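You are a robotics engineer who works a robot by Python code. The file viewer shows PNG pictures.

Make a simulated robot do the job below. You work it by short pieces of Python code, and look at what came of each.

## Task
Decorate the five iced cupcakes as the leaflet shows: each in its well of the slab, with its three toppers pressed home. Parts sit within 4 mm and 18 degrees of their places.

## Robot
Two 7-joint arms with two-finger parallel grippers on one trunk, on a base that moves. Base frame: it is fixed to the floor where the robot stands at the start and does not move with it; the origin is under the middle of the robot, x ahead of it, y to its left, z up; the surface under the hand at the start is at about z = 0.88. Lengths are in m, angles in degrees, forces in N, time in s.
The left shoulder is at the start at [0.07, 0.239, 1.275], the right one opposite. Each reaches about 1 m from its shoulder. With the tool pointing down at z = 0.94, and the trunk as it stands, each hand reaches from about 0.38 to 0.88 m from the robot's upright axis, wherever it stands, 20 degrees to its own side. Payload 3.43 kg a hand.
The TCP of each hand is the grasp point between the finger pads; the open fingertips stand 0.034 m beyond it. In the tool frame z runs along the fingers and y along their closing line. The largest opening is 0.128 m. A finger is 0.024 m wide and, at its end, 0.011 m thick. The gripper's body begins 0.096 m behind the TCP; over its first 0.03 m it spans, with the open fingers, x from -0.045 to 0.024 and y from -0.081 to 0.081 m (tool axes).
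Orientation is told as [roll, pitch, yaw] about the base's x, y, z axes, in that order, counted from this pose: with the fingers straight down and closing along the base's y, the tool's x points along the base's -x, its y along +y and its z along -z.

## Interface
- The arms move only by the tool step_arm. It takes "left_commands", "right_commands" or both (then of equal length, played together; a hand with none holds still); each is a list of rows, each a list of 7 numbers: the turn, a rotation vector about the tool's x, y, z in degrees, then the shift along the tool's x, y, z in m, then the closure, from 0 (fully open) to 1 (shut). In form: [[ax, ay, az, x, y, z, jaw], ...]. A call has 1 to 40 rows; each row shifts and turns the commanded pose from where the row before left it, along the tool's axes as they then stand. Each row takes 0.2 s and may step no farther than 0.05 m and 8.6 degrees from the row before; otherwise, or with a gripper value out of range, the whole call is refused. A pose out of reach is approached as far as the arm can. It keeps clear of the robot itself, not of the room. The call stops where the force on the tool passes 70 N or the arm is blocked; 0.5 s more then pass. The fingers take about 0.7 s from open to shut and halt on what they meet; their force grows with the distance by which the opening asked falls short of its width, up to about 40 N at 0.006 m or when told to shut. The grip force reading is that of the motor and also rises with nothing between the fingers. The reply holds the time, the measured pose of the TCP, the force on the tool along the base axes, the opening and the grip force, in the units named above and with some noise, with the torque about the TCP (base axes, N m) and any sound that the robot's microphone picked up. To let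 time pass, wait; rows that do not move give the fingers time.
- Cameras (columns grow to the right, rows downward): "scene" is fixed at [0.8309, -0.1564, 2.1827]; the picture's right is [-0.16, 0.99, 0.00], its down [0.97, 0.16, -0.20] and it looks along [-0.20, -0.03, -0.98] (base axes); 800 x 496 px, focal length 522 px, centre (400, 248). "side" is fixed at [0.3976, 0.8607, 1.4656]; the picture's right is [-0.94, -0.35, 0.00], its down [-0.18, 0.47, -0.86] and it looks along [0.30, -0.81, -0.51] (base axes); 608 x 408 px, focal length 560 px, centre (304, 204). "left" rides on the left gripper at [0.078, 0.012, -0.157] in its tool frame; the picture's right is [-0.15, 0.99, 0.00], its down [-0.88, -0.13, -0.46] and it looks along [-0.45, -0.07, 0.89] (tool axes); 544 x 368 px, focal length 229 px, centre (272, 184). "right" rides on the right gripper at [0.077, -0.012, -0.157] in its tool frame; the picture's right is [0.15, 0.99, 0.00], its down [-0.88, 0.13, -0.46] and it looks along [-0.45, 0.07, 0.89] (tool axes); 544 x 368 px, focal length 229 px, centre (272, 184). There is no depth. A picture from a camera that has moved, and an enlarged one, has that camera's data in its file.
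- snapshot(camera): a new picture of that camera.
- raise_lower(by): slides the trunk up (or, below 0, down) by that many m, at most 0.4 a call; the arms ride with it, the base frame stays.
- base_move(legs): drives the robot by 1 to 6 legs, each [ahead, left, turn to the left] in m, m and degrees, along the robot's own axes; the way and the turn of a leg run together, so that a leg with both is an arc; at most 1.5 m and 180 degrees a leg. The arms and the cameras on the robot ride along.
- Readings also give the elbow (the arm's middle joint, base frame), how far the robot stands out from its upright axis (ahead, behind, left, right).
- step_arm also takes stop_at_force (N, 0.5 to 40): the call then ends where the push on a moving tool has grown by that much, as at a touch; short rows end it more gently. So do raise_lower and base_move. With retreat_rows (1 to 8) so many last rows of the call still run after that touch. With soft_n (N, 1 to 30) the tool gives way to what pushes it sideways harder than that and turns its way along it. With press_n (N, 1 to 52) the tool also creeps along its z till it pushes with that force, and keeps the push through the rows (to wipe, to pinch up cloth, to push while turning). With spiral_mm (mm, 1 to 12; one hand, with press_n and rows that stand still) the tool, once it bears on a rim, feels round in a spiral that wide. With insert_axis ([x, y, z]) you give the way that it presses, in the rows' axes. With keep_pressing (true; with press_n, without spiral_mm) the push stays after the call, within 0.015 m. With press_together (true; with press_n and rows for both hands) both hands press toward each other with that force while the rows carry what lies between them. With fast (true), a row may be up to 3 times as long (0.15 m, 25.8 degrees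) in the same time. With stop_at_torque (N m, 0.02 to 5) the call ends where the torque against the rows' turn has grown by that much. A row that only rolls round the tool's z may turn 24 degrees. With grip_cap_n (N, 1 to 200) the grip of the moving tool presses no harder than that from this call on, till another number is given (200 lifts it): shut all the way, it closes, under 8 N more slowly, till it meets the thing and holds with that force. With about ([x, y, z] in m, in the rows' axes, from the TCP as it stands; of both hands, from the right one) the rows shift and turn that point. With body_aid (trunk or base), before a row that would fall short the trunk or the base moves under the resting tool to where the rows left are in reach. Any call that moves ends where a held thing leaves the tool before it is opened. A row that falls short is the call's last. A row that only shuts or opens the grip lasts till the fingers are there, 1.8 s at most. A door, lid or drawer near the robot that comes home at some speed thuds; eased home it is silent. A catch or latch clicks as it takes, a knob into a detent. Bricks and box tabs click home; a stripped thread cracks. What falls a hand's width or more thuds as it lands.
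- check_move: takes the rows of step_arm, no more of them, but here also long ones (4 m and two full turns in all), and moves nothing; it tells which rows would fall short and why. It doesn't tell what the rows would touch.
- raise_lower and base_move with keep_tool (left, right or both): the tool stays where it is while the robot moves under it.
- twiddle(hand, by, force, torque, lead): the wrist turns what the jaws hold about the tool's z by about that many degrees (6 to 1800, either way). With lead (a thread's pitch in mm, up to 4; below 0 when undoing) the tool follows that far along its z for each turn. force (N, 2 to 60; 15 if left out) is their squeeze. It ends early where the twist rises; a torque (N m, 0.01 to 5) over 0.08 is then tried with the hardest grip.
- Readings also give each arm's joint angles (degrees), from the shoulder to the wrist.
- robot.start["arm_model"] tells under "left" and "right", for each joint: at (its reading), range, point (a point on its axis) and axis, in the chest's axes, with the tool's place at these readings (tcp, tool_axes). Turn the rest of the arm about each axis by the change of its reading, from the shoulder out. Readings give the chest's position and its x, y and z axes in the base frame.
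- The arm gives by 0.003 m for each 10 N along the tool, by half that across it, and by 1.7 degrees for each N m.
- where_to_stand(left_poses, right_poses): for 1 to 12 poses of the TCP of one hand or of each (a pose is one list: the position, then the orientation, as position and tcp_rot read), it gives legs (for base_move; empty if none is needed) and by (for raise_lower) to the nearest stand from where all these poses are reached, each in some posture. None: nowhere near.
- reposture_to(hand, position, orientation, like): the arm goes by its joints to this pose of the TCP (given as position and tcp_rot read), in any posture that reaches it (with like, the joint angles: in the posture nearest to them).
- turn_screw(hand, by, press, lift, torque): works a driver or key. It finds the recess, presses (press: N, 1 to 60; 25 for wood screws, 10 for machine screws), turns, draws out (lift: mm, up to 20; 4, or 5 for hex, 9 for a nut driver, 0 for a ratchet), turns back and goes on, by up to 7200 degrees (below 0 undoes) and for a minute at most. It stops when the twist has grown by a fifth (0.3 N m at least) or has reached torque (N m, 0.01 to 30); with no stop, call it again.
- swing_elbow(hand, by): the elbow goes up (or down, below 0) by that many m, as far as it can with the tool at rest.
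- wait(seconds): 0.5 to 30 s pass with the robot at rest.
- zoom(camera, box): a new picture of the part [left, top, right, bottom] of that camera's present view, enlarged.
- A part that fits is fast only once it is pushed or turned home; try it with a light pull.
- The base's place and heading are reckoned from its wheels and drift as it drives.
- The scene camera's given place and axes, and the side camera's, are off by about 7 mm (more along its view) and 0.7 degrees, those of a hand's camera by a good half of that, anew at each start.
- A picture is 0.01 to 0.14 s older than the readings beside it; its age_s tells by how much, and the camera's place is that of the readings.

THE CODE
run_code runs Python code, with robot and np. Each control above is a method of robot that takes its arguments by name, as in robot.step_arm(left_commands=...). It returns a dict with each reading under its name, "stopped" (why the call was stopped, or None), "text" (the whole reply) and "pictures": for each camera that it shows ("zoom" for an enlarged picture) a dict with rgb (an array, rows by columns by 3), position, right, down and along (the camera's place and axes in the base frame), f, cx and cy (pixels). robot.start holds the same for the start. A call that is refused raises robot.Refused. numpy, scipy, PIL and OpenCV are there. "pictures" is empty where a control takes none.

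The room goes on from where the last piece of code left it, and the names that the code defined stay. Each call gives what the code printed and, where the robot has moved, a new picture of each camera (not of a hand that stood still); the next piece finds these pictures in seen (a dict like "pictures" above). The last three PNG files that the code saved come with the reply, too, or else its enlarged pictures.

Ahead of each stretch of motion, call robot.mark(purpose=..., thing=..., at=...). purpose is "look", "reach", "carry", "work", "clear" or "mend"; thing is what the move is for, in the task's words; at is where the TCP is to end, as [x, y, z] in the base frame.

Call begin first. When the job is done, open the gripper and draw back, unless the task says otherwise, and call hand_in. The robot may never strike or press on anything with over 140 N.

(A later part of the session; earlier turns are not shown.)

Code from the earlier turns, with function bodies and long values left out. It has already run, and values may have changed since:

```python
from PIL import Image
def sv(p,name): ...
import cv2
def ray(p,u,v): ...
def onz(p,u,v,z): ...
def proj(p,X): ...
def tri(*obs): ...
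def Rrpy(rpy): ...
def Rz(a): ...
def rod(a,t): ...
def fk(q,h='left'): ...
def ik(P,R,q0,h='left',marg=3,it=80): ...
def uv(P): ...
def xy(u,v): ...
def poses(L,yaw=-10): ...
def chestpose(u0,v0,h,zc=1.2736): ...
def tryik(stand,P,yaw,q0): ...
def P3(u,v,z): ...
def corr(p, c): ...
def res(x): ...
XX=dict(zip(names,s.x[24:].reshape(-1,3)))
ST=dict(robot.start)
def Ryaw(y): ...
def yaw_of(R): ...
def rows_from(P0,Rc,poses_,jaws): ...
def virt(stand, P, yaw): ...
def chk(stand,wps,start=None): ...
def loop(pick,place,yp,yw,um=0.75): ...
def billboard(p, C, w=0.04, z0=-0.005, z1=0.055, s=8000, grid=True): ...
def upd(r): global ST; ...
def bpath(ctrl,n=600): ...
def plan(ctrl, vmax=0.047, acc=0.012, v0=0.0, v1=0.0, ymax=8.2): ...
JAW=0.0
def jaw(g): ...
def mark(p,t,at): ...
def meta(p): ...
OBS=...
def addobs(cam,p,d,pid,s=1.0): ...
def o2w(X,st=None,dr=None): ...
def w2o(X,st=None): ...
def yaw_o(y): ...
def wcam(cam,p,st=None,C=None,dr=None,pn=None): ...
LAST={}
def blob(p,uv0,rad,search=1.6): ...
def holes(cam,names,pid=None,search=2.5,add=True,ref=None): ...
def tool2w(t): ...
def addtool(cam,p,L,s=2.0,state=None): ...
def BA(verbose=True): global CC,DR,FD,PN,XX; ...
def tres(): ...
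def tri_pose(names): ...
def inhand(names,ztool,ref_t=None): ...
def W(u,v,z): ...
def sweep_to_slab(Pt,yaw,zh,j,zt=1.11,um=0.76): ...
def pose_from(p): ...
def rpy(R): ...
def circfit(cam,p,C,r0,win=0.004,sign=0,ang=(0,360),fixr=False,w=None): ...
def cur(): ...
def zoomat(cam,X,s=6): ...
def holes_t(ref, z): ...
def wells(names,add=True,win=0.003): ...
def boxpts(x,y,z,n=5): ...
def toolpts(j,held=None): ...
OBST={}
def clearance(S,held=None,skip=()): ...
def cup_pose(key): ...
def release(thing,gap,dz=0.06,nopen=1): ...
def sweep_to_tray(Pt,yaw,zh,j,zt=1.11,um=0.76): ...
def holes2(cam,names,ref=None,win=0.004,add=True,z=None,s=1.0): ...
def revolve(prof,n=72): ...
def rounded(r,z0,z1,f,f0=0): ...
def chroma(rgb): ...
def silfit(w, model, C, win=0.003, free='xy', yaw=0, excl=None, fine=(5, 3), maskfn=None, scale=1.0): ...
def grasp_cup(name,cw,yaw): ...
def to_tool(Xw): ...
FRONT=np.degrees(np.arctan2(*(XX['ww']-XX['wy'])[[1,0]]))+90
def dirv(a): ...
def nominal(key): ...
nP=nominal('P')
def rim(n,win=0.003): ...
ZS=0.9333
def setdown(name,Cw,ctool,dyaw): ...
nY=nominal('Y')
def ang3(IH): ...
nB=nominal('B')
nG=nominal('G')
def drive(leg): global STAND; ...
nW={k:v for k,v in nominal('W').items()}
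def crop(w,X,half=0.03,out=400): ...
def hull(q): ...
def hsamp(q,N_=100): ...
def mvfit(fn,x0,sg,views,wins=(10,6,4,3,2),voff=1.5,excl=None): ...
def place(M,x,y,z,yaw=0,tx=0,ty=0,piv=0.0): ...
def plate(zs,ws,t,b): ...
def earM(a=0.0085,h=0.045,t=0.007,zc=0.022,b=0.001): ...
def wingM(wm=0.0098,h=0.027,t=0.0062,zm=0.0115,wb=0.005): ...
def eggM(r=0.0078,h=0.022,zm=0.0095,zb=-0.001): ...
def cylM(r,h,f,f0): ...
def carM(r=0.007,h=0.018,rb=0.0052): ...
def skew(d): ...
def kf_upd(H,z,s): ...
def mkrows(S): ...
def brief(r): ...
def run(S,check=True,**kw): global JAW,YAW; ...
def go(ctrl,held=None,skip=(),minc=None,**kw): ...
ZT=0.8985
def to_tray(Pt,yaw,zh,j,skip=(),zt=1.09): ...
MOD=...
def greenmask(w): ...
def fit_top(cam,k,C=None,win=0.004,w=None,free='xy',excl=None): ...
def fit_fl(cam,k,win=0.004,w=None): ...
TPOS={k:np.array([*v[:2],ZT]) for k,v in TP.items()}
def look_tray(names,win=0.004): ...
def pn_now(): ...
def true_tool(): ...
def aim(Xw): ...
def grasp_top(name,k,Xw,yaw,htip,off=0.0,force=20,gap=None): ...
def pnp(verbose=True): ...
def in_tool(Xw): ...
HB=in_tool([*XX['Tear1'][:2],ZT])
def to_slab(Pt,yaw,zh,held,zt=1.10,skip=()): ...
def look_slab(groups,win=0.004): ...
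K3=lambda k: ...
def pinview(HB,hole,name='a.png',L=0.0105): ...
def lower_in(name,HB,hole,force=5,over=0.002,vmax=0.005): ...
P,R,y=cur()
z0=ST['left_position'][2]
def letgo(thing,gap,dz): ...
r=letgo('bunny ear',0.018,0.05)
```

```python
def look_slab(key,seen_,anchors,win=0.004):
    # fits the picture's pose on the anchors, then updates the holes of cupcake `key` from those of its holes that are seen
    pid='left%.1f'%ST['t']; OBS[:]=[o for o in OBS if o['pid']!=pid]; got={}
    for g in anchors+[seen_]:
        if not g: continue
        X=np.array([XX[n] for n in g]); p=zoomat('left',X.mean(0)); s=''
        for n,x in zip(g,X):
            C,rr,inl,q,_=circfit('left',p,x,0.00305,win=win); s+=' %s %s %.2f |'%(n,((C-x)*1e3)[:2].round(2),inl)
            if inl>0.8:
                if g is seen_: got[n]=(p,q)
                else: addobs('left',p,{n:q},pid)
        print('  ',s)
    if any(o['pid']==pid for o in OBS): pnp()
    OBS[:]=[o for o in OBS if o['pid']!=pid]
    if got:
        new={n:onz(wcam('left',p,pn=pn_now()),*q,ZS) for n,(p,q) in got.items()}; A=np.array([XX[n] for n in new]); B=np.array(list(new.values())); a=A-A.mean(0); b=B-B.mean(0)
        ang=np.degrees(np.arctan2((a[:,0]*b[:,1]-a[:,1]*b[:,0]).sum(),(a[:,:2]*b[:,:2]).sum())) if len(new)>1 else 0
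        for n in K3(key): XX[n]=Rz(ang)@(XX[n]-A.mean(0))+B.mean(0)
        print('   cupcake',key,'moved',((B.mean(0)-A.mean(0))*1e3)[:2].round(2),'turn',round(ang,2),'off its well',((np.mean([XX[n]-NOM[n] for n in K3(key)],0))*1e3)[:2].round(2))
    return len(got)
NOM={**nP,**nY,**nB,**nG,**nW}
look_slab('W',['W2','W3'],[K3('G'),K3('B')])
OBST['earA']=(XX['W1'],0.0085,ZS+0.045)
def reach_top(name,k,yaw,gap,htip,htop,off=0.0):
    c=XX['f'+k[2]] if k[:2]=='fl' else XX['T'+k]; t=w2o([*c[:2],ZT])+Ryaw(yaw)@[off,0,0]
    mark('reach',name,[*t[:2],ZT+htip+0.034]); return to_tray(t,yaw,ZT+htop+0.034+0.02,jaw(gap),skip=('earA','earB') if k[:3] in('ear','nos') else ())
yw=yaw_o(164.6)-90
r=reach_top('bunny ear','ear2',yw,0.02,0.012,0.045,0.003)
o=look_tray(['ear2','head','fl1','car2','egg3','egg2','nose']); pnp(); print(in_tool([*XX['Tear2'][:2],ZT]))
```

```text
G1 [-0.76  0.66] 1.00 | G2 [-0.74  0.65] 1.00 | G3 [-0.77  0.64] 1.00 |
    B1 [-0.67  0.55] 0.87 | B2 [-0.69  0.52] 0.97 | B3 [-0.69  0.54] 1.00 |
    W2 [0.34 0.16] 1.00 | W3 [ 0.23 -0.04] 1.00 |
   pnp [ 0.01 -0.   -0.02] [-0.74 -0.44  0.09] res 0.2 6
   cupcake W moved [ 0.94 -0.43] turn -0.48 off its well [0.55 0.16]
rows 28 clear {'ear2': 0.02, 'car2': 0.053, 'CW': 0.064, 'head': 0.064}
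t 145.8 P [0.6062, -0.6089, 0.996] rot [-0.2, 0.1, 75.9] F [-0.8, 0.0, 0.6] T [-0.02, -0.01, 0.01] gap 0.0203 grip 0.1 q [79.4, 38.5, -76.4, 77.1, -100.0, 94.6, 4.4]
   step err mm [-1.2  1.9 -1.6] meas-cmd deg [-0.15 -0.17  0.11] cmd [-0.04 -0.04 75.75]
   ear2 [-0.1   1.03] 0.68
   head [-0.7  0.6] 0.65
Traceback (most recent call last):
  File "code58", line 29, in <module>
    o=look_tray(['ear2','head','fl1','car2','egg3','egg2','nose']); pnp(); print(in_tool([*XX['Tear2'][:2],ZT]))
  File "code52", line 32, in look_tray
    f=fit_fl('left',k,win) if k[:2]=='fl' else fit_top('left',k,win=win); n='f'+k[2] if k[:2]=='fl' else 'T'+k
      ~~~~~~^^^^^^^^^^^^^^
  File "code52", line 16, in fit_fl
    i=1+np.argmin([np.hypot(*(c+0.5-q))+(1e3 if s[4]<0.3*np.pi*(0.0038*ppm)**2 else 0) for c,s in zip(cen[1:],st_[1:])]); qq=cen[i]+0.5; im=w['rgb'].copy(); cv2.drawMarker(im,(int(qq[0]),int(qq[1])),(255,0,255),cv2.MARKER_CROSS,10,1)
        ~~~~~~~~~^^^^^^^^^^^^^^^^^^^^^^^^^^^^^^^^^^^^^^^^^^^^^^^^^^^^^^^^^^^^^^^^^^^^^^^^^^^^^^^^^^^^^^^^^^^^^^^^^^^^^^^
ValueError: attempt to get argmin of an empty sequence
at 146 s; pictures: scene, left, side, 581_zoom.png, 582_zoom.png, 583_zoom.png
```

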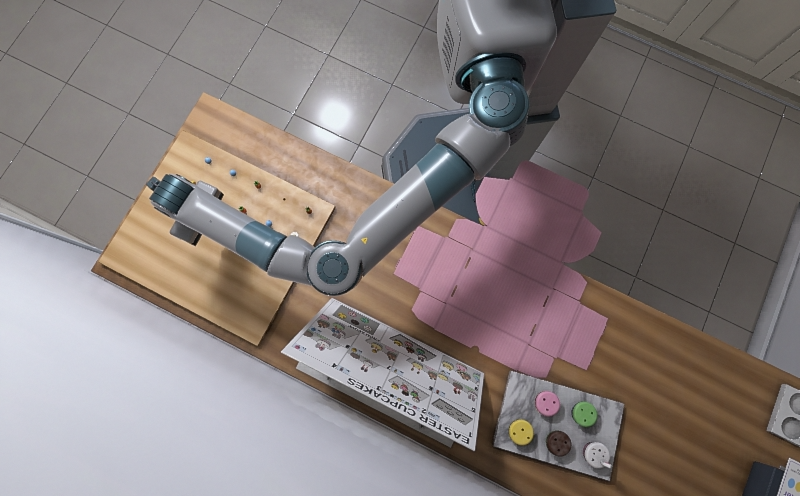

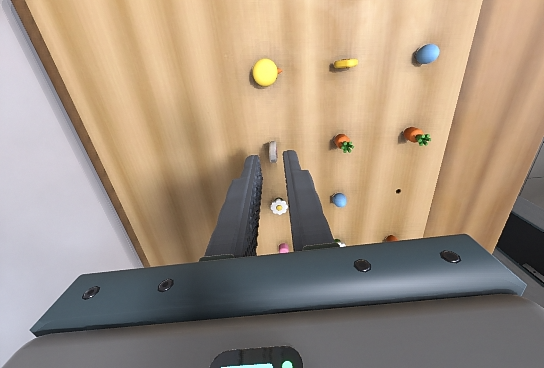

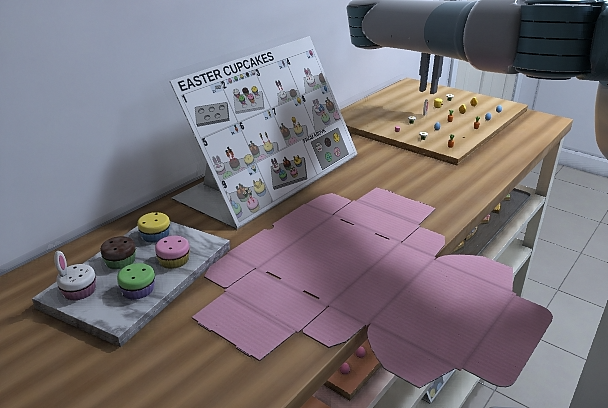

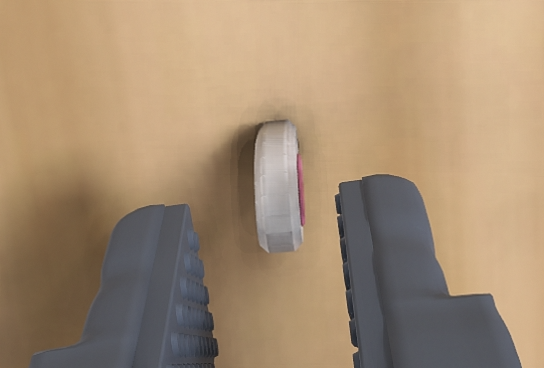

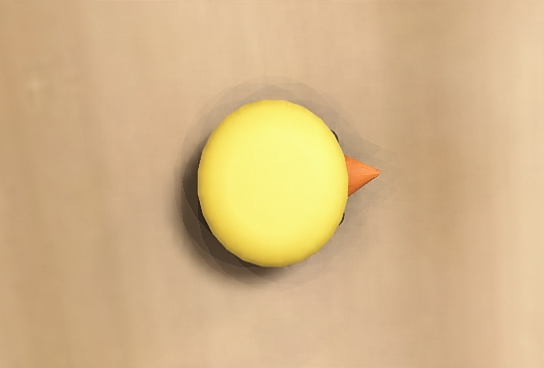

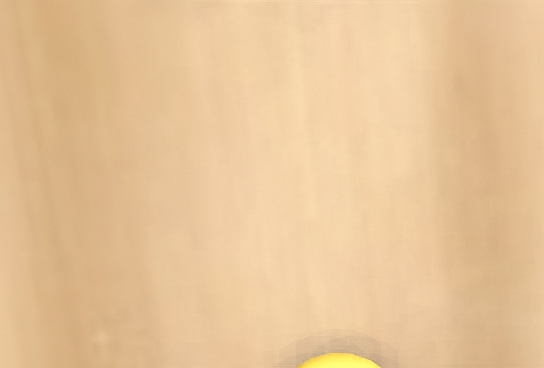

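```python
def visible(X,rad):
    cur(); w=wcam('left',meta(LAST['snap'])); q=proj(w,X); rp=rad*w['f']/((X-w['position'])@w['along'])+3
    if not(rp<q[0]<544-rp and rp<q[1]<272-0.085*(q[0]-78)-rp): return False
    g=ST['left_finger_gap']/2; P,R,y=cur()
    for s in(1,-1):
        B=np.vstack([boxpts((-.012,.012),(s*g,s*(g+.012)),(0,.034),2),boxpts((-.012,.012),(s*g,s*(g+.018)),(-.09,0.005),2)])
        H=cv2.convexHull(proj(w,o2w(P+B@R.T)).astype(np.float32))
        if cv2.pointPolygonTest(H,(float(q[0]),float(q[1])),True)>-rp: return False
    return True
GONE=['ear1']
def survey(first=(),nmax=7):
    P=o2w(cur()[0]); pid='left%.1f'%ST['t']; OBS[:]=[o for o in OBS if o['pid']!=pid]
    c=[k for k in TPOS if k not in GONE and k not in first and k not in HELD and k[:3]!='ear' and visible(TPOS[k]+[0,0,0.012],0.011)]
    c=sorted(c,key=lambda k:np.linalg.norm(TPOS[k][:2]-P[:2]))[:nmax]; out=look_tray(list(first)+c) if list(first)+c else {}
    for k in GONE:
        n='H'+k; X=XX.get(n,np.r_[TPOS[k][:2],ZT])
        if visible(X,0.005) and np.linalg.norm(X[:2]-P[:2])<0.2:
            p=zoomat('left',X); C,rr,inl,q,_=circfit('left',p,X,0.0031,win=0.004); print('   hole',k,((C-X)[:2]*1e3).round(2),round(rr*1e3,2),round(inl,2))
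            if inl>0.75:
                if n in XX: addobs('left',p,{n:q},pid)
                else: out[n]=(p,q)
    pnp()
    for n in [n for n in out if n[0]=='H']: p,q=out.pop(n); XX[n]=onz(wcam('left',p,pn=pn_now()),*q,ZT); print('   new',n,((XX[n]-TPOS[n[1:]])*1e3).round(2))
    for k in first:
        f=out[k]; zc=XX['f'+k[2]][2] if k[:2]=='fl' else ZT+MOD[k[:3]][1]; ref=XX['f'+k[2] if k[:2]=='fl' else 'T'+k]
        cur(); wn=wcam('left',{**meta(LAST['snap']),'f':f['w']['f'],'cx':f['w']['cx'],'cy':f['w']['cy']},pn=pn_now()); C=onz(wn,*f['q'],zc)
        print('   target',k,((C-ref)[:2]*1e3).round(2)); TPOS[k][:2]=(0.65*C+0.35*ref)[:2]
    return out
HELD=[]
for k in TPOS:
    if k[:2]!='fl': TPOS[k][:2]=XX['T'+k][:2]
o=survey(['ear2'])
p=zoomat('left',TPOS['head']+[0,0,0.012]); bk=onz(wcam('left',p,pn=pn_now()),381,173,ZT+0.0125)-XX['Thead']; print('beak',bk,np.degrees(np.arctan2(bk[1],bk[0])))
r=grasp_top('bunny ear','ear2',TPOS['ear2'],yw,0.012,0.003)
assert 0.004<r['left_finger_gap']<0.008
HELD=['ear2']; survey(); HB=in_tool(TPOS['ear2']); print('base in tool',HB); GONE.append('ear2'); OBST.pop('ear2'); HB[1]=0.5*HB[1]
yw=yaw_o(FRONT)-90; t_=w2o(XX['W3'])-Ryaw(yw)@[HB[0],0,0]
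mark('carry','bunny ear',[*t_[:2],ZS+HB[2]])
r=to_slab(t_,yw,ZS+HB[2]+0.011+0.04,(0.003,0.058),skip=('earA',))
look_slab('W',['W2','W3'],[K3('G'),K3('B')]); w,tip=pinview(HB,'W3',L=0.011)
```

```text
ear2 [-0.25  0.89] 0.67
   head [-0.66  0.37] 0.65
   car2 [-0.73  0.2 ] 0.61
   wing2 [-0.94  0.52] 0.6
   egg3 [-0.59  0.37] 1.0
   car1 [-0.74  0.91] 0.71
   egg2 [-0.29  0.33] 0.97
   hole ear1 [-0.64  0.32] 3.05 0.99
   pnp [ 0.02 -0.   -0.01] [-0.66 -0.24  0.29] res 1.5 7
   new Hear1 [ 0.06 -0.46  0.  ]
   target ear2 [0.25 0.33]
beak [-0.0158  0.0051 -0.    ] 161.99103170823187
t 148.8 P [0.6075, -0.6118, 0.944] rot [-0.1, -0.2, 75.7] F [-2.0, 0.3, 0.6] T [-0.02, 0.13, -0.01] gap 0.0061 grip 21.0 q [75.5, 37.5, -77.5, 74.8, -102.0, 90.5, 3.1]
   step err mm [ 1.3 -2.3  0.7] meas-cmd deg [ 0.14 -0.1  -0.11] cmd [-0.04 -0.04 75.81]
   at [ 0.  -0.5  0.1]
   head [-1.12  0.36] 0.64
   car2 [-1.21  0.43] 0.64
   wing2 [-1.78  0.65] 0.57
   egg3 [-0.95  0.32] 1.0
   car1 [-1.07  0.97] 0.54
   egg2 [-0.61  0.39] 0.93
   hole ear1 [-1.05  0.91] 3.04 0.98
   pnp [ 0.04  0.03 -0.05] [-1.22  0.17  0.22] res 1.9 6
base in tool [-0.0031  0.0007  0.0464]
rows 30 clear {'CW': 0.039, 'CB': 0.06, 'car2': 0.07, 'fl2': 0.071}
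t 156.0 P [0.9741, 0.3454, 1.0297] rot [0.0, 0.0, 84.1] F [-0.4, 0.6, -0.3] T [-0.01, 0.04, 0.01] gap 0.0061 grip 21.3 q [89.2, 121.9, -90.8, 46.2, -88.6, 89.1, -100.1]
   step err mm [0.4 0.8 0.1] meas-cmd deg [-0.    0.   -0.14] cmd [-0.    0.   84.24]
    G1 [ 0.73 -0.36] 1.00 | G2 [ 0.73 -0.28] 1.00 | G3 [ 0.77 -0.29] 1.00 |
    B1 [ 0.87 -0.51] 0.86 | B2 [ 0.26 -0.04] 0.97 | B3 [ 0.68 -0.1 ] 1.00 |
    W2 [ 0.51 -0.33] 1.00 | W3 [ 0.49 -0.29] 1.00 |
   pnp [0.   0.   0.01] [ 0.58  0.28 -0.5 ] res 1.7 6
   cupcake W moved [-0.07  0.05] turn 0.05 off its well [0.48 0.21]
   tip-hole mm [ 1.5   0.58 39.43]
at 156 s; pictures: scene, left, side, a.png
```

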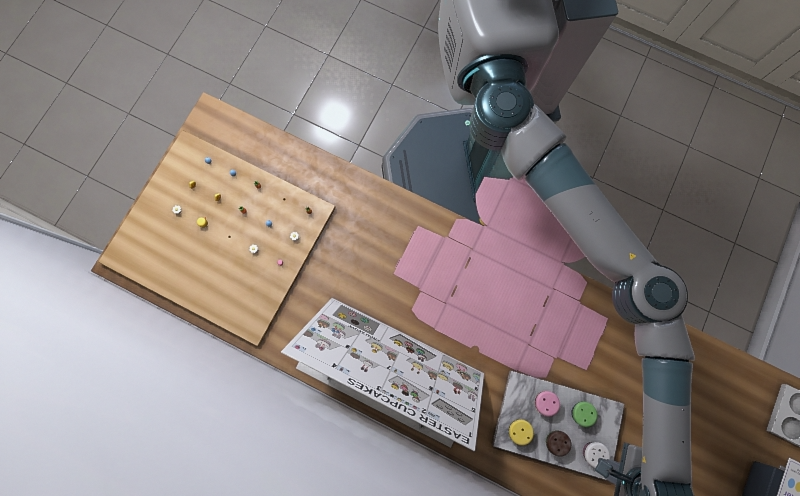

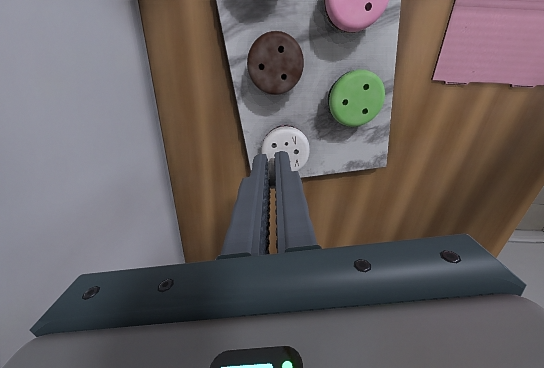

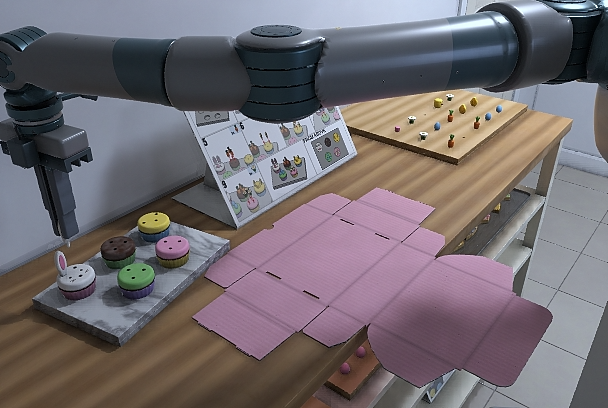

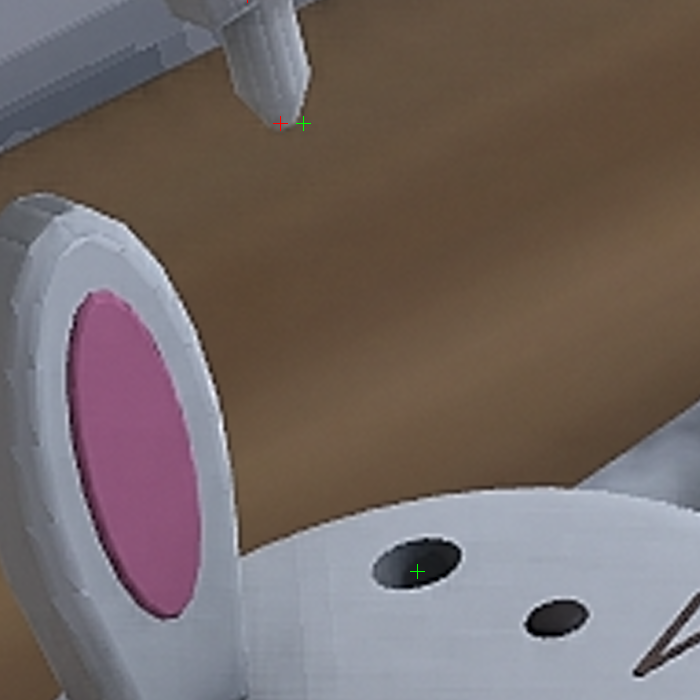

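```python
def seated(r): return abs(r['left_position'][2]-LAST['home'][2])<0.0025
def lower_in(name,HB,hole,force=9,over=0.004,vmax=0.005):
    P,R,y=cur(); Pt,Rt=true_tool(); t=aim(XX[hole]-Rt@HB); mark('work',name,t); h=P[2]-t[2]
    S=plan([[*P,y,JAW],[*t[:2],P[2]-0.003,y,JAW],[*t[:2],P[2]-0.006,y,JAW],[*t[:2],t[2]+0.013,y,JAW],[*t[:2],t[2]-over,y,JAW]],vmax=vmax)
    r0=np.array(ST['left_position']); r=run(S,stop_at_force=force); LAST['home']=r0+(t-P); print('   to home mm',((np.array(r['left_position'])-LAST['home'])*1e3).round(1)); return r
r=lower_in('bunny ear',HB,'W3')
if seated(r) and 'snap' in r['text']:
    r=letgo('bunny ear',0.018,0.05); OBST['earB']=(XX['W3'],0.0085,ZS+0.045); HELD=[]
    look_slab('W',['W2'],[K3('G'),K3('B')])
sv(zoomat('side',XX['W3']+[0,0,0.015],5),'a.png'); sv(zoomat('left',XX['W3']+[0,0,0.01]),'b.png')
```

```text
t 158.8 P [0.9717, 0.3442, 0.9789] rot [-0.2, -0.2, 84.1] F [2.1, 1.3, 7.1] T [0.14, -0.12, -0.01] gap 0.0061 grip 21.1 q [96.9, 122.1, -98.4, 46.3, -91.0, 85.4, -100.0]
    ['heard: snap']
   step err mm [-0.9 -0.6  3.6] meas-cmd deg [ 0.18 -0.22 -0.14] cmd [-0.    0.   84.24]
   to home mm [-0.9 -0.6 -0.4]
t 161.6 P [0.972, 0.3452, 1.0258] rot [-0.1, -0.1, 84.1] F [-0.1, 0.1, 0.1] T [0.03, 0.04, -0.03] gap 0.0178 grip 0.0 q [90.3, 122.2, -91.5, 47.3, -89.3, 88.8, -99.5]
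   step err mm [ 0.3  1.  -3.1] meas-cmd deg [ 0.09 -0.11 -0.14] cmd [-0.    0.   84.24]
    G1 [ 0.43 -1.22] 1.00 | G2 [ 0.4  -1.16] 1.00 | G3 [ 0.45 -1.16] 1.00 |
    B1 [ 0.51 -1.48] 0.83 | B2 [-0.08 -1.05] 0.96 | B3 [ 0.35 -1.05] 1.00 |
    W2 [-0.28 -1.31] 0.56 |
   pnp [-0.01  0.01 -0.01] [0.54 1.07 0.02] res 1.7 6
at 162 s; pictures: scene, left, side, a.png, b.png
```

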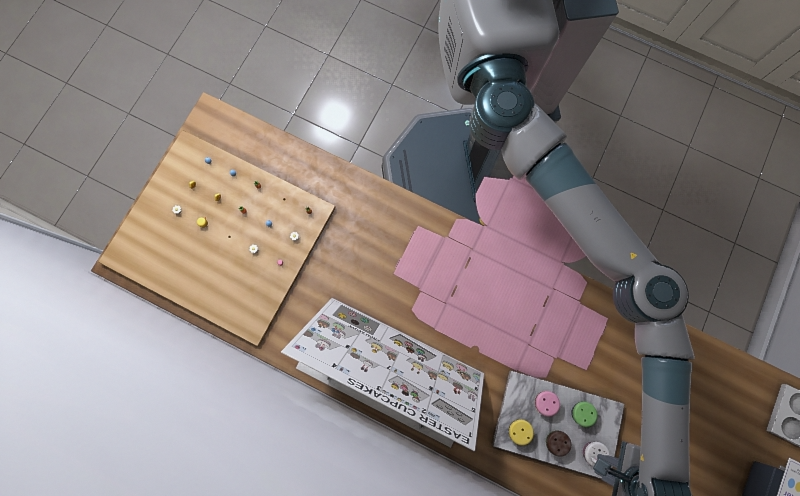

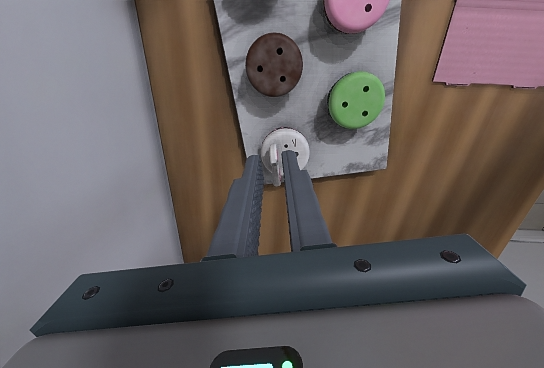

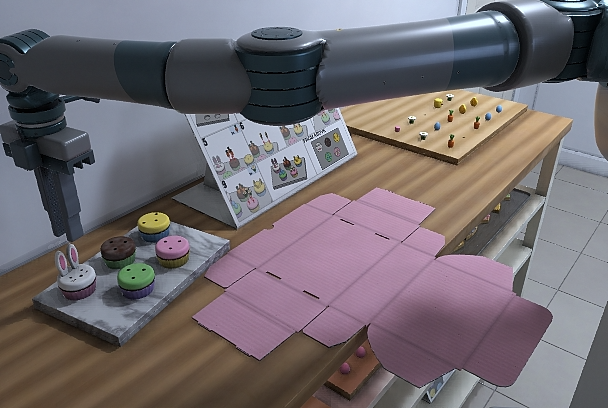

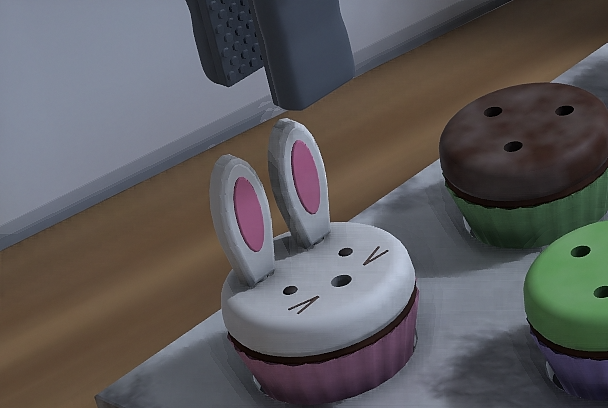

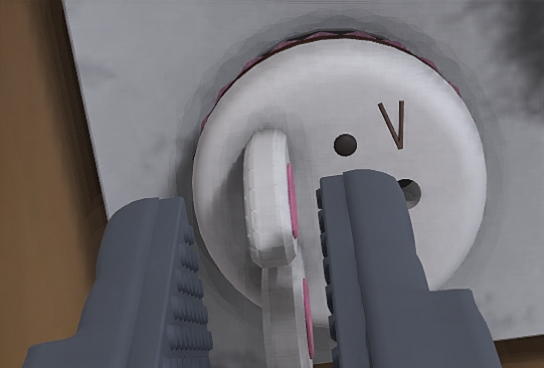

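```python
yw=yaw_o(164.6)
r=reach_top('bunny nose','nose',yw,0.026,0.0035,0.016)
o=survey(['nose']); print(in_tool(TPOS['nose']))
```

```text
rows 25 clear {'nose': 0.023, 'fl2': 0.041, 'fl3': 0.056, 'CW': 0.064}
t 167.8 P [0.6492, -0.4624, 0.9694] rot [0.1, -0.1, 165.5] F [0.1, 0.7, -0.4] T [0.0, -0.01, 0.01] gap 0.0257 grip 0.1 q [71.7, 58.7, -74.0, 101.7, -99.2, 91.9, 98.3]
   step err mm [-0.2  0.2  1. ] meas-cmd deg [-0.07  0.12 -0.29] cmd [  0.02  -0.02 165.78]
   nose [-0.64  0.78] 0.73
   fl3 [-0.69  0.64] 0.84
   fl2 [-0.5   0.87] 0.98
   egg3 [-0.36  0.67] 1.0
   car2 [-0.95  0.13] 0.65
   head [-0.54  0.27] 0.69
   wing2 [-0.36  0.26] 0.49
   hole ear2 [-0.51  0.89] 3.06 1.0
   pnp [ 0.04 -0.    0.05] [ 0.43 -0.56 -0.22] res 1.8 6
   new Hear2 [-0.06  0.24  0.  ]
   target nose [-0.09  0.07]
[0.0014 0.001  0.0712]
at 168 s; pictures: scene, left, side, a.png
```

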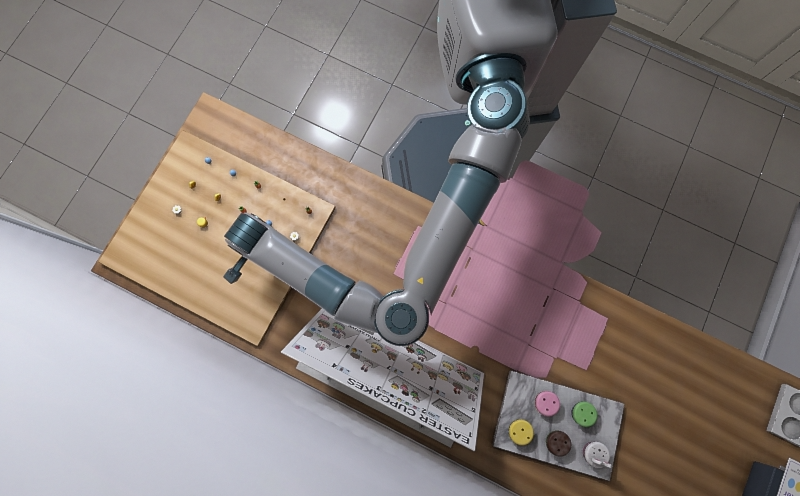

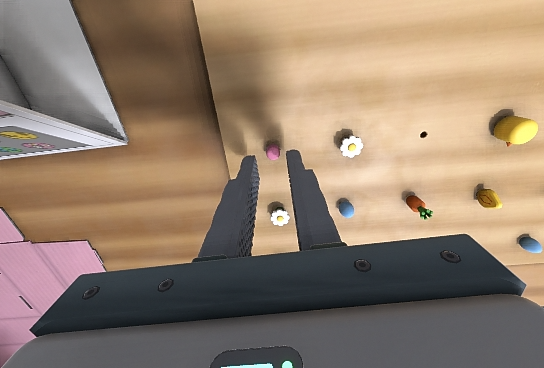

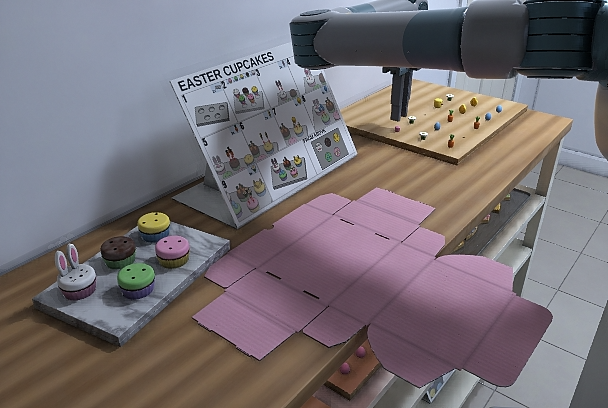

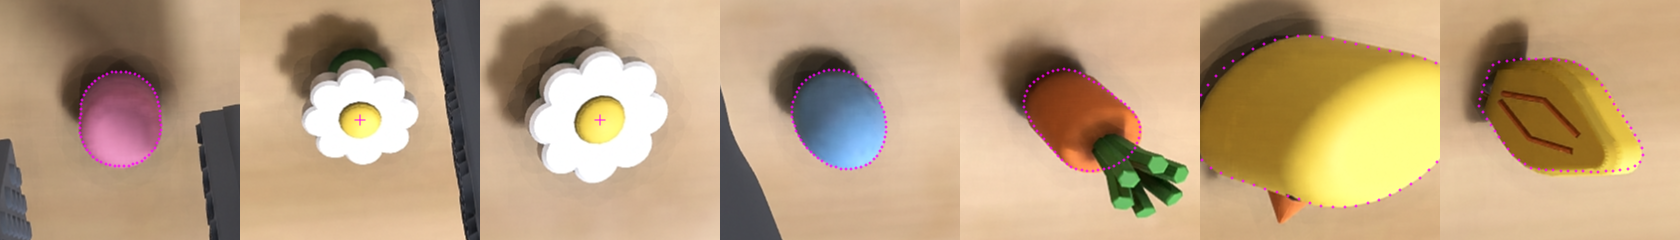

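```python
def pick(name,k,yaw,htip,off,gmin,gmax,force=20,gap=None):
    global HELD
    r=grasp_top(name,k,TPOS[k],yaw,htip,off,force,gap)
    assert gmin<r['left_finger_gap']<gmax
    HELD=[k]; survey(nmax=5); HB=in_tool(TPOS[k]); print('base in tool',HB); GONE.append(k); OBST.pop(k); HB[1]=0.3*HB[1]; return HB
def carry(name,HB,hole,yaw,above,rad,skip=()):
    t_=w2o(XX[hole])-Ryaw(yaw)@[HB[0],0,0]; mark('carry',name,[*t_[:2],ZS+HB[2]])
    return to_slab(t_,yaw,ZS+HB[2]+0.011+above,(rad,HB[2]+0.011),skip=skip)
HB=pick('bunny nose','nose',yw,0.0035,0.0,0.010,0.015)
sv(zoomat('left',tool2w([0,0,0.03])),'b.png')
r=carry('bunny nose',HB,'W2',yaw_o(FRONT),0.035,0.005,skip=('earA','earB'))
look_slab('W',['W2'],[K3('G'),K3('B')]); w,tip=pinview(HB,'W2',L=0.011); sv(zoomat('left',tool2w([0,0,0.05])),'c.png')
```

```text
t 170.9 P [0.6517, -0.4632, 0.9349] rot [-0.1, 0.0, 166.1] F [0.2, 0.7, 2.2] T [0.0, -0.03, -0.03] gap 0.0119 grip 16.2 q [70.1, 58.2, -76.6, 100.0, -100.9, 88.1, 98.2]
   step err mm [ 1.4  0.6 -0.8] meas-cmd deg [ 0.12 -0.05  0.13] cmd [  0.02  -0.02 165.97]
   at [ 0.6 -0.8 -0.3]
   fl2 [-1.04  0.08] 0.97
   egg3 [-1.04  0.  ] 1.0
   car2 [-1.33 -0.54] 0.55
   hole ear2 [-0.93 -0.2 ] 3.07 1.0
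   pnp [ 0.03 -0.02  0.05] [-0.07 -0.81  0.28] res 0.9 4
base in tool [-0.0009  0.0001  0.0367]
rows 28 clear {'CW': 0.034, 'CG': 0.059, 'CB': 0.063, 'fl3': 0.071}
t 177.8 P [0.9501, 0.3628, 1.0156] rot [0.0, 0.1, 174.1] F [-0.3, -0.4, 1.2] T [-0.01, 0.01, 0.01] gap 0.0118 grip 19.7 q [92.4, 126.2, -92.3, 51.3, -90.9, 88.7, -9.3]
   step err mm [-2.3 -0.2  0.6] meas-cmd deg [-0.01 -0.1  -0.14] cmd [ -0.01   0.03 174.28]
    G1 [ 1.31 -0.01] 0.47 | G2 [-0.44 -0.69] 1.00 | G3 [-0.47 -0.64] 1.00 |
    B1 [-0.51 -0.73] 1.00 | B2 [-0.56 -0.76] 1.00 | B3 [-0.56 -0.71] 1.00 |
    W2 [-1.16 -1.04] 1.00 |
   pnp [-0.   -0.01 -0.02] [-0.78 -0.25 -0.15] res 0.2 5
   cupcake W moved [-0.65 -0.34] turn 0 off its well [-0.17 -0.14]
   tip-hole mm [ 0.02  1.22 33.88]
at 178 s; pictures: scene, left, side, b.png, a.png, c.png
```

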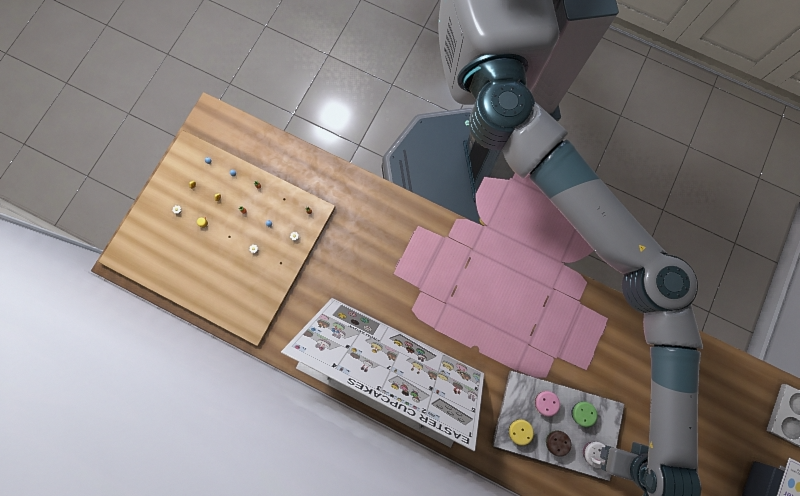

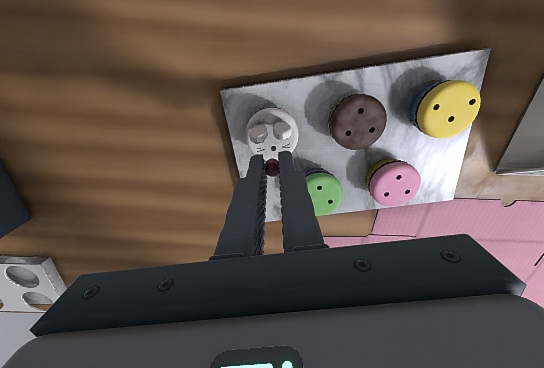

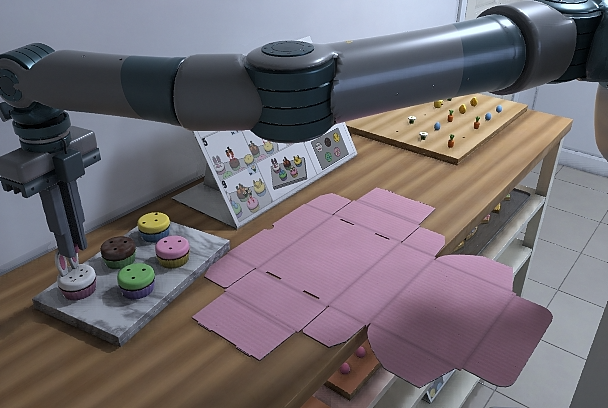

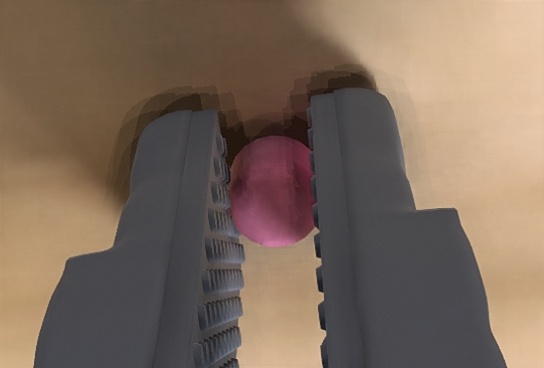

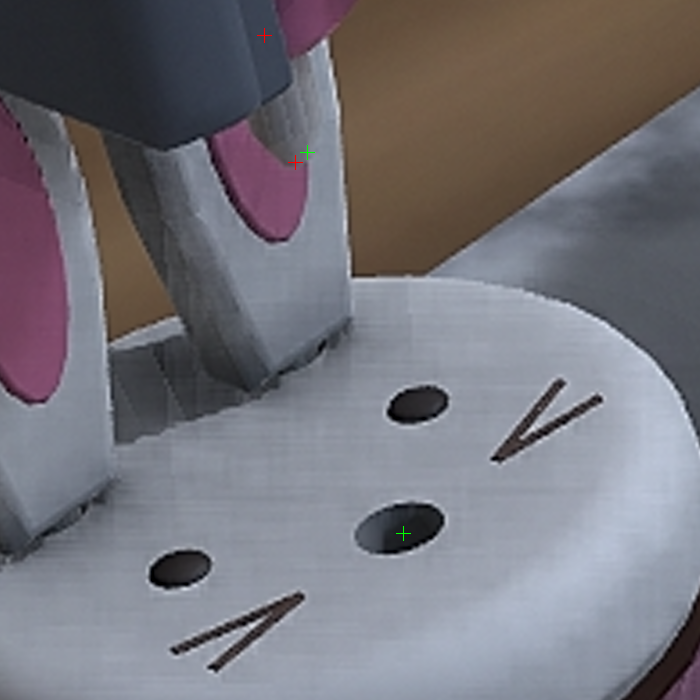

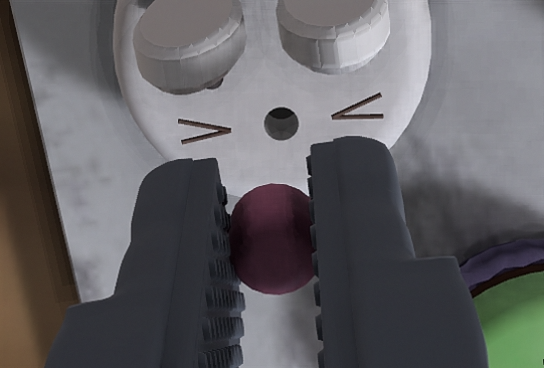

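```python
def finish(name,HB,hole,gap,dz,rad,h):
    global HELD
    r=lower_in(name,HB,hole); ok=seated(r) and 'snap' in r['text']
    if ok:
        r=letgo(name,gap,dz); OBST['top'+hole]=(XX[hole].copy(),rad,ZS+h); HELD=[]
    else: print('NOT SEATED')
    sv(zoomat('side',XX[hole]+[0,0,0.012],5),'a.png'); sv(zoomat('left',XX[hole]+[0,0,0.01]),'b.png'); return ok
ok=finish('bunny nose',HB,'W2',0.023,0.058,0.007,0.013)
```

```text
t 180.5 P [0.9504, 0.3614, 0.9696] rot [0.1, 0.3, 174.2] F [0.9, 0.6, 7.0] T [0.03, -0.07, -0.02] gap 0.0118 grip 19.2 q [97.2, 125.9, -99.1, 50.2, -91.1, 84.6, -9.7]
    ['heard: snap']
   step err mm [ 0.3 -0.2  2.9] meas-cmd deg [-0.14 -0.26 -0.08] cmd [ -0.01   0.03 174.28]
   to home mm [ 0.3 -0.2 -1.1]
t 183.6 P [0.9513, 0.361, 1.0252] rot [0.0, 0.0, 174.2] F [0.5, 0.2, 0.2] T [-0.04, 0.04, 0.01] gap 0.0231 grip 0.0 q [89.9, 126.1, -91.8, 51.5, -88.8, 88.6, -9.0]
   step err mm [ 0.9 -0.4 -2.4] meas-cmd deg [-0.01  0.03 -0.08] cmd [ -0.01   0.03 174.28]
at 184 s; pictures: scene, left, side, a.png, b.png
```

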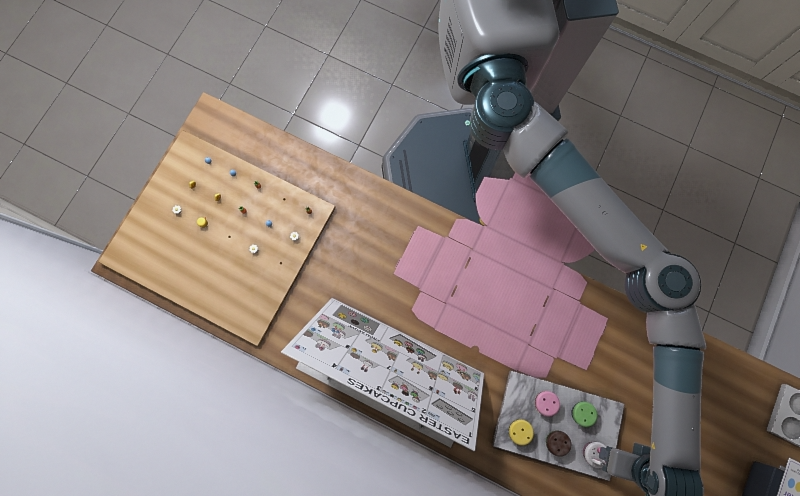

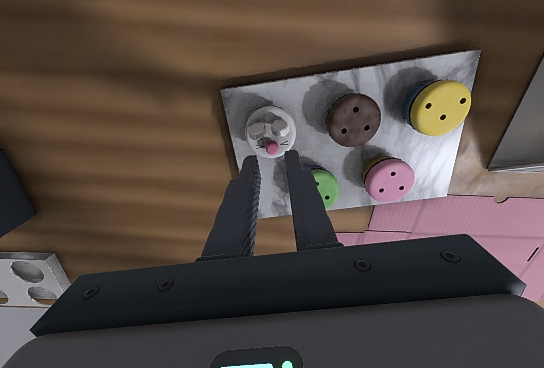

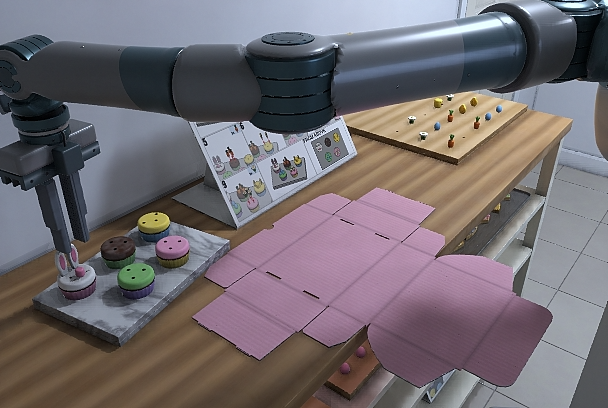

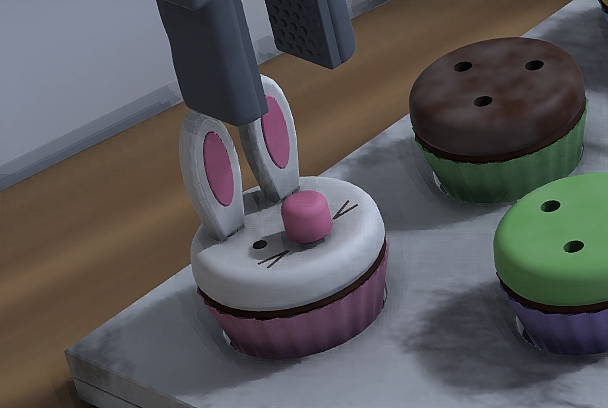

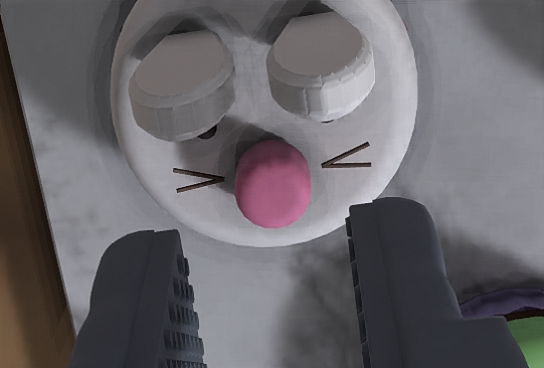

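```python
def fetch(name,k,hole,yplace,gap,htip,htop,off,gmin,gmax,above,rad,key,seen_,anchors,skip=(),dy=8.45,force=20):
    yw=yaw_o(yplace-dy)
    c=XX['f'+k[2]] if k[:2]=='fl' else XX['T'+k]; t=w2o([*c[:2],ZT])+Ryaw(yw)@[off,0,0]
    mark('reach',name,[*t[:2],ZT+htip+0.034]); to_tray(t,yw,ZT+htop+0.034+0.016,jaw(gap),skip=SKIP)
    o=survey([k]); assert o[k]['inl']>0.5; Image.open('a.png').save('c.png')
    HB=pick(name,k,yw,htip,off,gmin,gmax,force)
    carry(name,HB,hole,yaw_o(yplace),above,rad,skip=skip)
    n=look_slab(key,seen_,anchors); pinview(HB,hole,L=0.011); sv(zoomat('left',tool2w([0,0,0.05])),'b.png'); return HB
SKIP=()
HB=fetch('carrot','car3','B3',FRONT,0.026,0.005,0.033,0.0,0.011,0.016,0.022,0.005,'B',K3('B'),[K3('Y'),K3('P')])
```

```text
rows 26 clear {'car3': 0.018, 'earA': 0.019, 'earB': 0.019, 'topW2': 0.051}
t 189.9 P [0.5059, -0.4202, 0.9805] rot [-0.1, 0.1, 166.0] F [-0.3, -0.6, -0.4] T [-0.04, 0.02, -0.02] gap 0.0249 grip 0.0 q [73.0, 53.8, -77.0, 122.5, -99.1, 94.6, 124.5]
   step err mm [-3.   1.4 -1.1] meas-cmd deg [ 0.07 -0.12  0.21] cmd [ -0.03   0.03 165.72]
   car3 [-1.55  1.33] 0.56
   fl3 [-1.47  1.42] 1
   egg3 [-1.49  1.56] 1.0
   car1 [-1.81  1.41] 0.68
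   car2 [-1.87  0.84] 0.59
   egg2 [-1.57  1.56] 0.99
   hole ear1 [-1.67  2.  ] 3.06 1.0
   pnp [ 0.01  0.03 -0.05] [ 0.71 -1.92 -0.38] res 2.7 7
   target car3 [ 0.06 -0.27]
t 191.9 P [0.5075, -0.4209, 0.9374] rot [-0.2, 0.1, 166.0] F [0.0, 0.3, -0.4] T [0.02, 0.01, 0.01] gap 0.013 grip 13.5 q [68.6, 53.4, -78.7, 121.1, -104.0, 91.4, 123.5]
   step err mm [ 2.6 -1.4  0.6] meas-cmd deg [ 0.15 -0.11  0.28] cmd [ -0.03   0.03 165.72]
   at [ 1.6  0.3 -0.5]
   fl3 [-1.2   1.47] 1
   egg3 [-1.23  1.68] 1.0
   car1 [-1.3   1.68] 0.46
   car2 [-1.58  1.02] 0.43
   hole ear1 [-1.3  2.1] 3.06 1.0
   pnp [ 0.02  0.06 -0.07] [ 0.9  -1.54 -0.62] res 2.4 3
base in tool [-0.0013  0.0006  0.0389]
rows 26 clear {'CB': 0.021, 'CY': 0.047, 'Cpink': 0.051, 'CG': 0.058}
t 198.2 P [0.9451, 0.2581, 1.0051] rot [0.0, -0.1, 174.2] F [-0.3, -0.2, -0.3] T [0.03, -0.01, -0.02] gap 0.0129 grip 18.4 q [91.1, 126.9, -94.4, 70.3, -89.4, 86.5, 8.9]
   step err mm [-1.3  0.4  0.1] meas-cmd deg [ 0.01  0.1  -0.04] cmd [ -0.    -0.01 174.27]
    Y1 [-0.01  0.2 ] 1.00 | Y2 [-0.03  0.19] 1.00 | Y3 [-0.01  0.16] 1.00 |
    P1 [-0.52  3.97] 0.45 | P2 [0.73 0.1 ] 0.54 | P3 [-0.16  0.28] 1.00 |
    B1 [0.09 0.27] 0.89 | B2 [0.09 0.21] 0.88 | B3 [0.05 0.25] 1.00 |
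   pnp [ 0.  0. -0.] [ 0.26 -0.11  0.26] res 0.1 4
   cupcake B moved [-0.08  0.02] turn -0.1 off its well [-0.28 -0.78]
   tip-hole mm [-0.87  0.39 22.15]
at 198 s; pictures: scene, left, side, c.png, a.png, b.png
```

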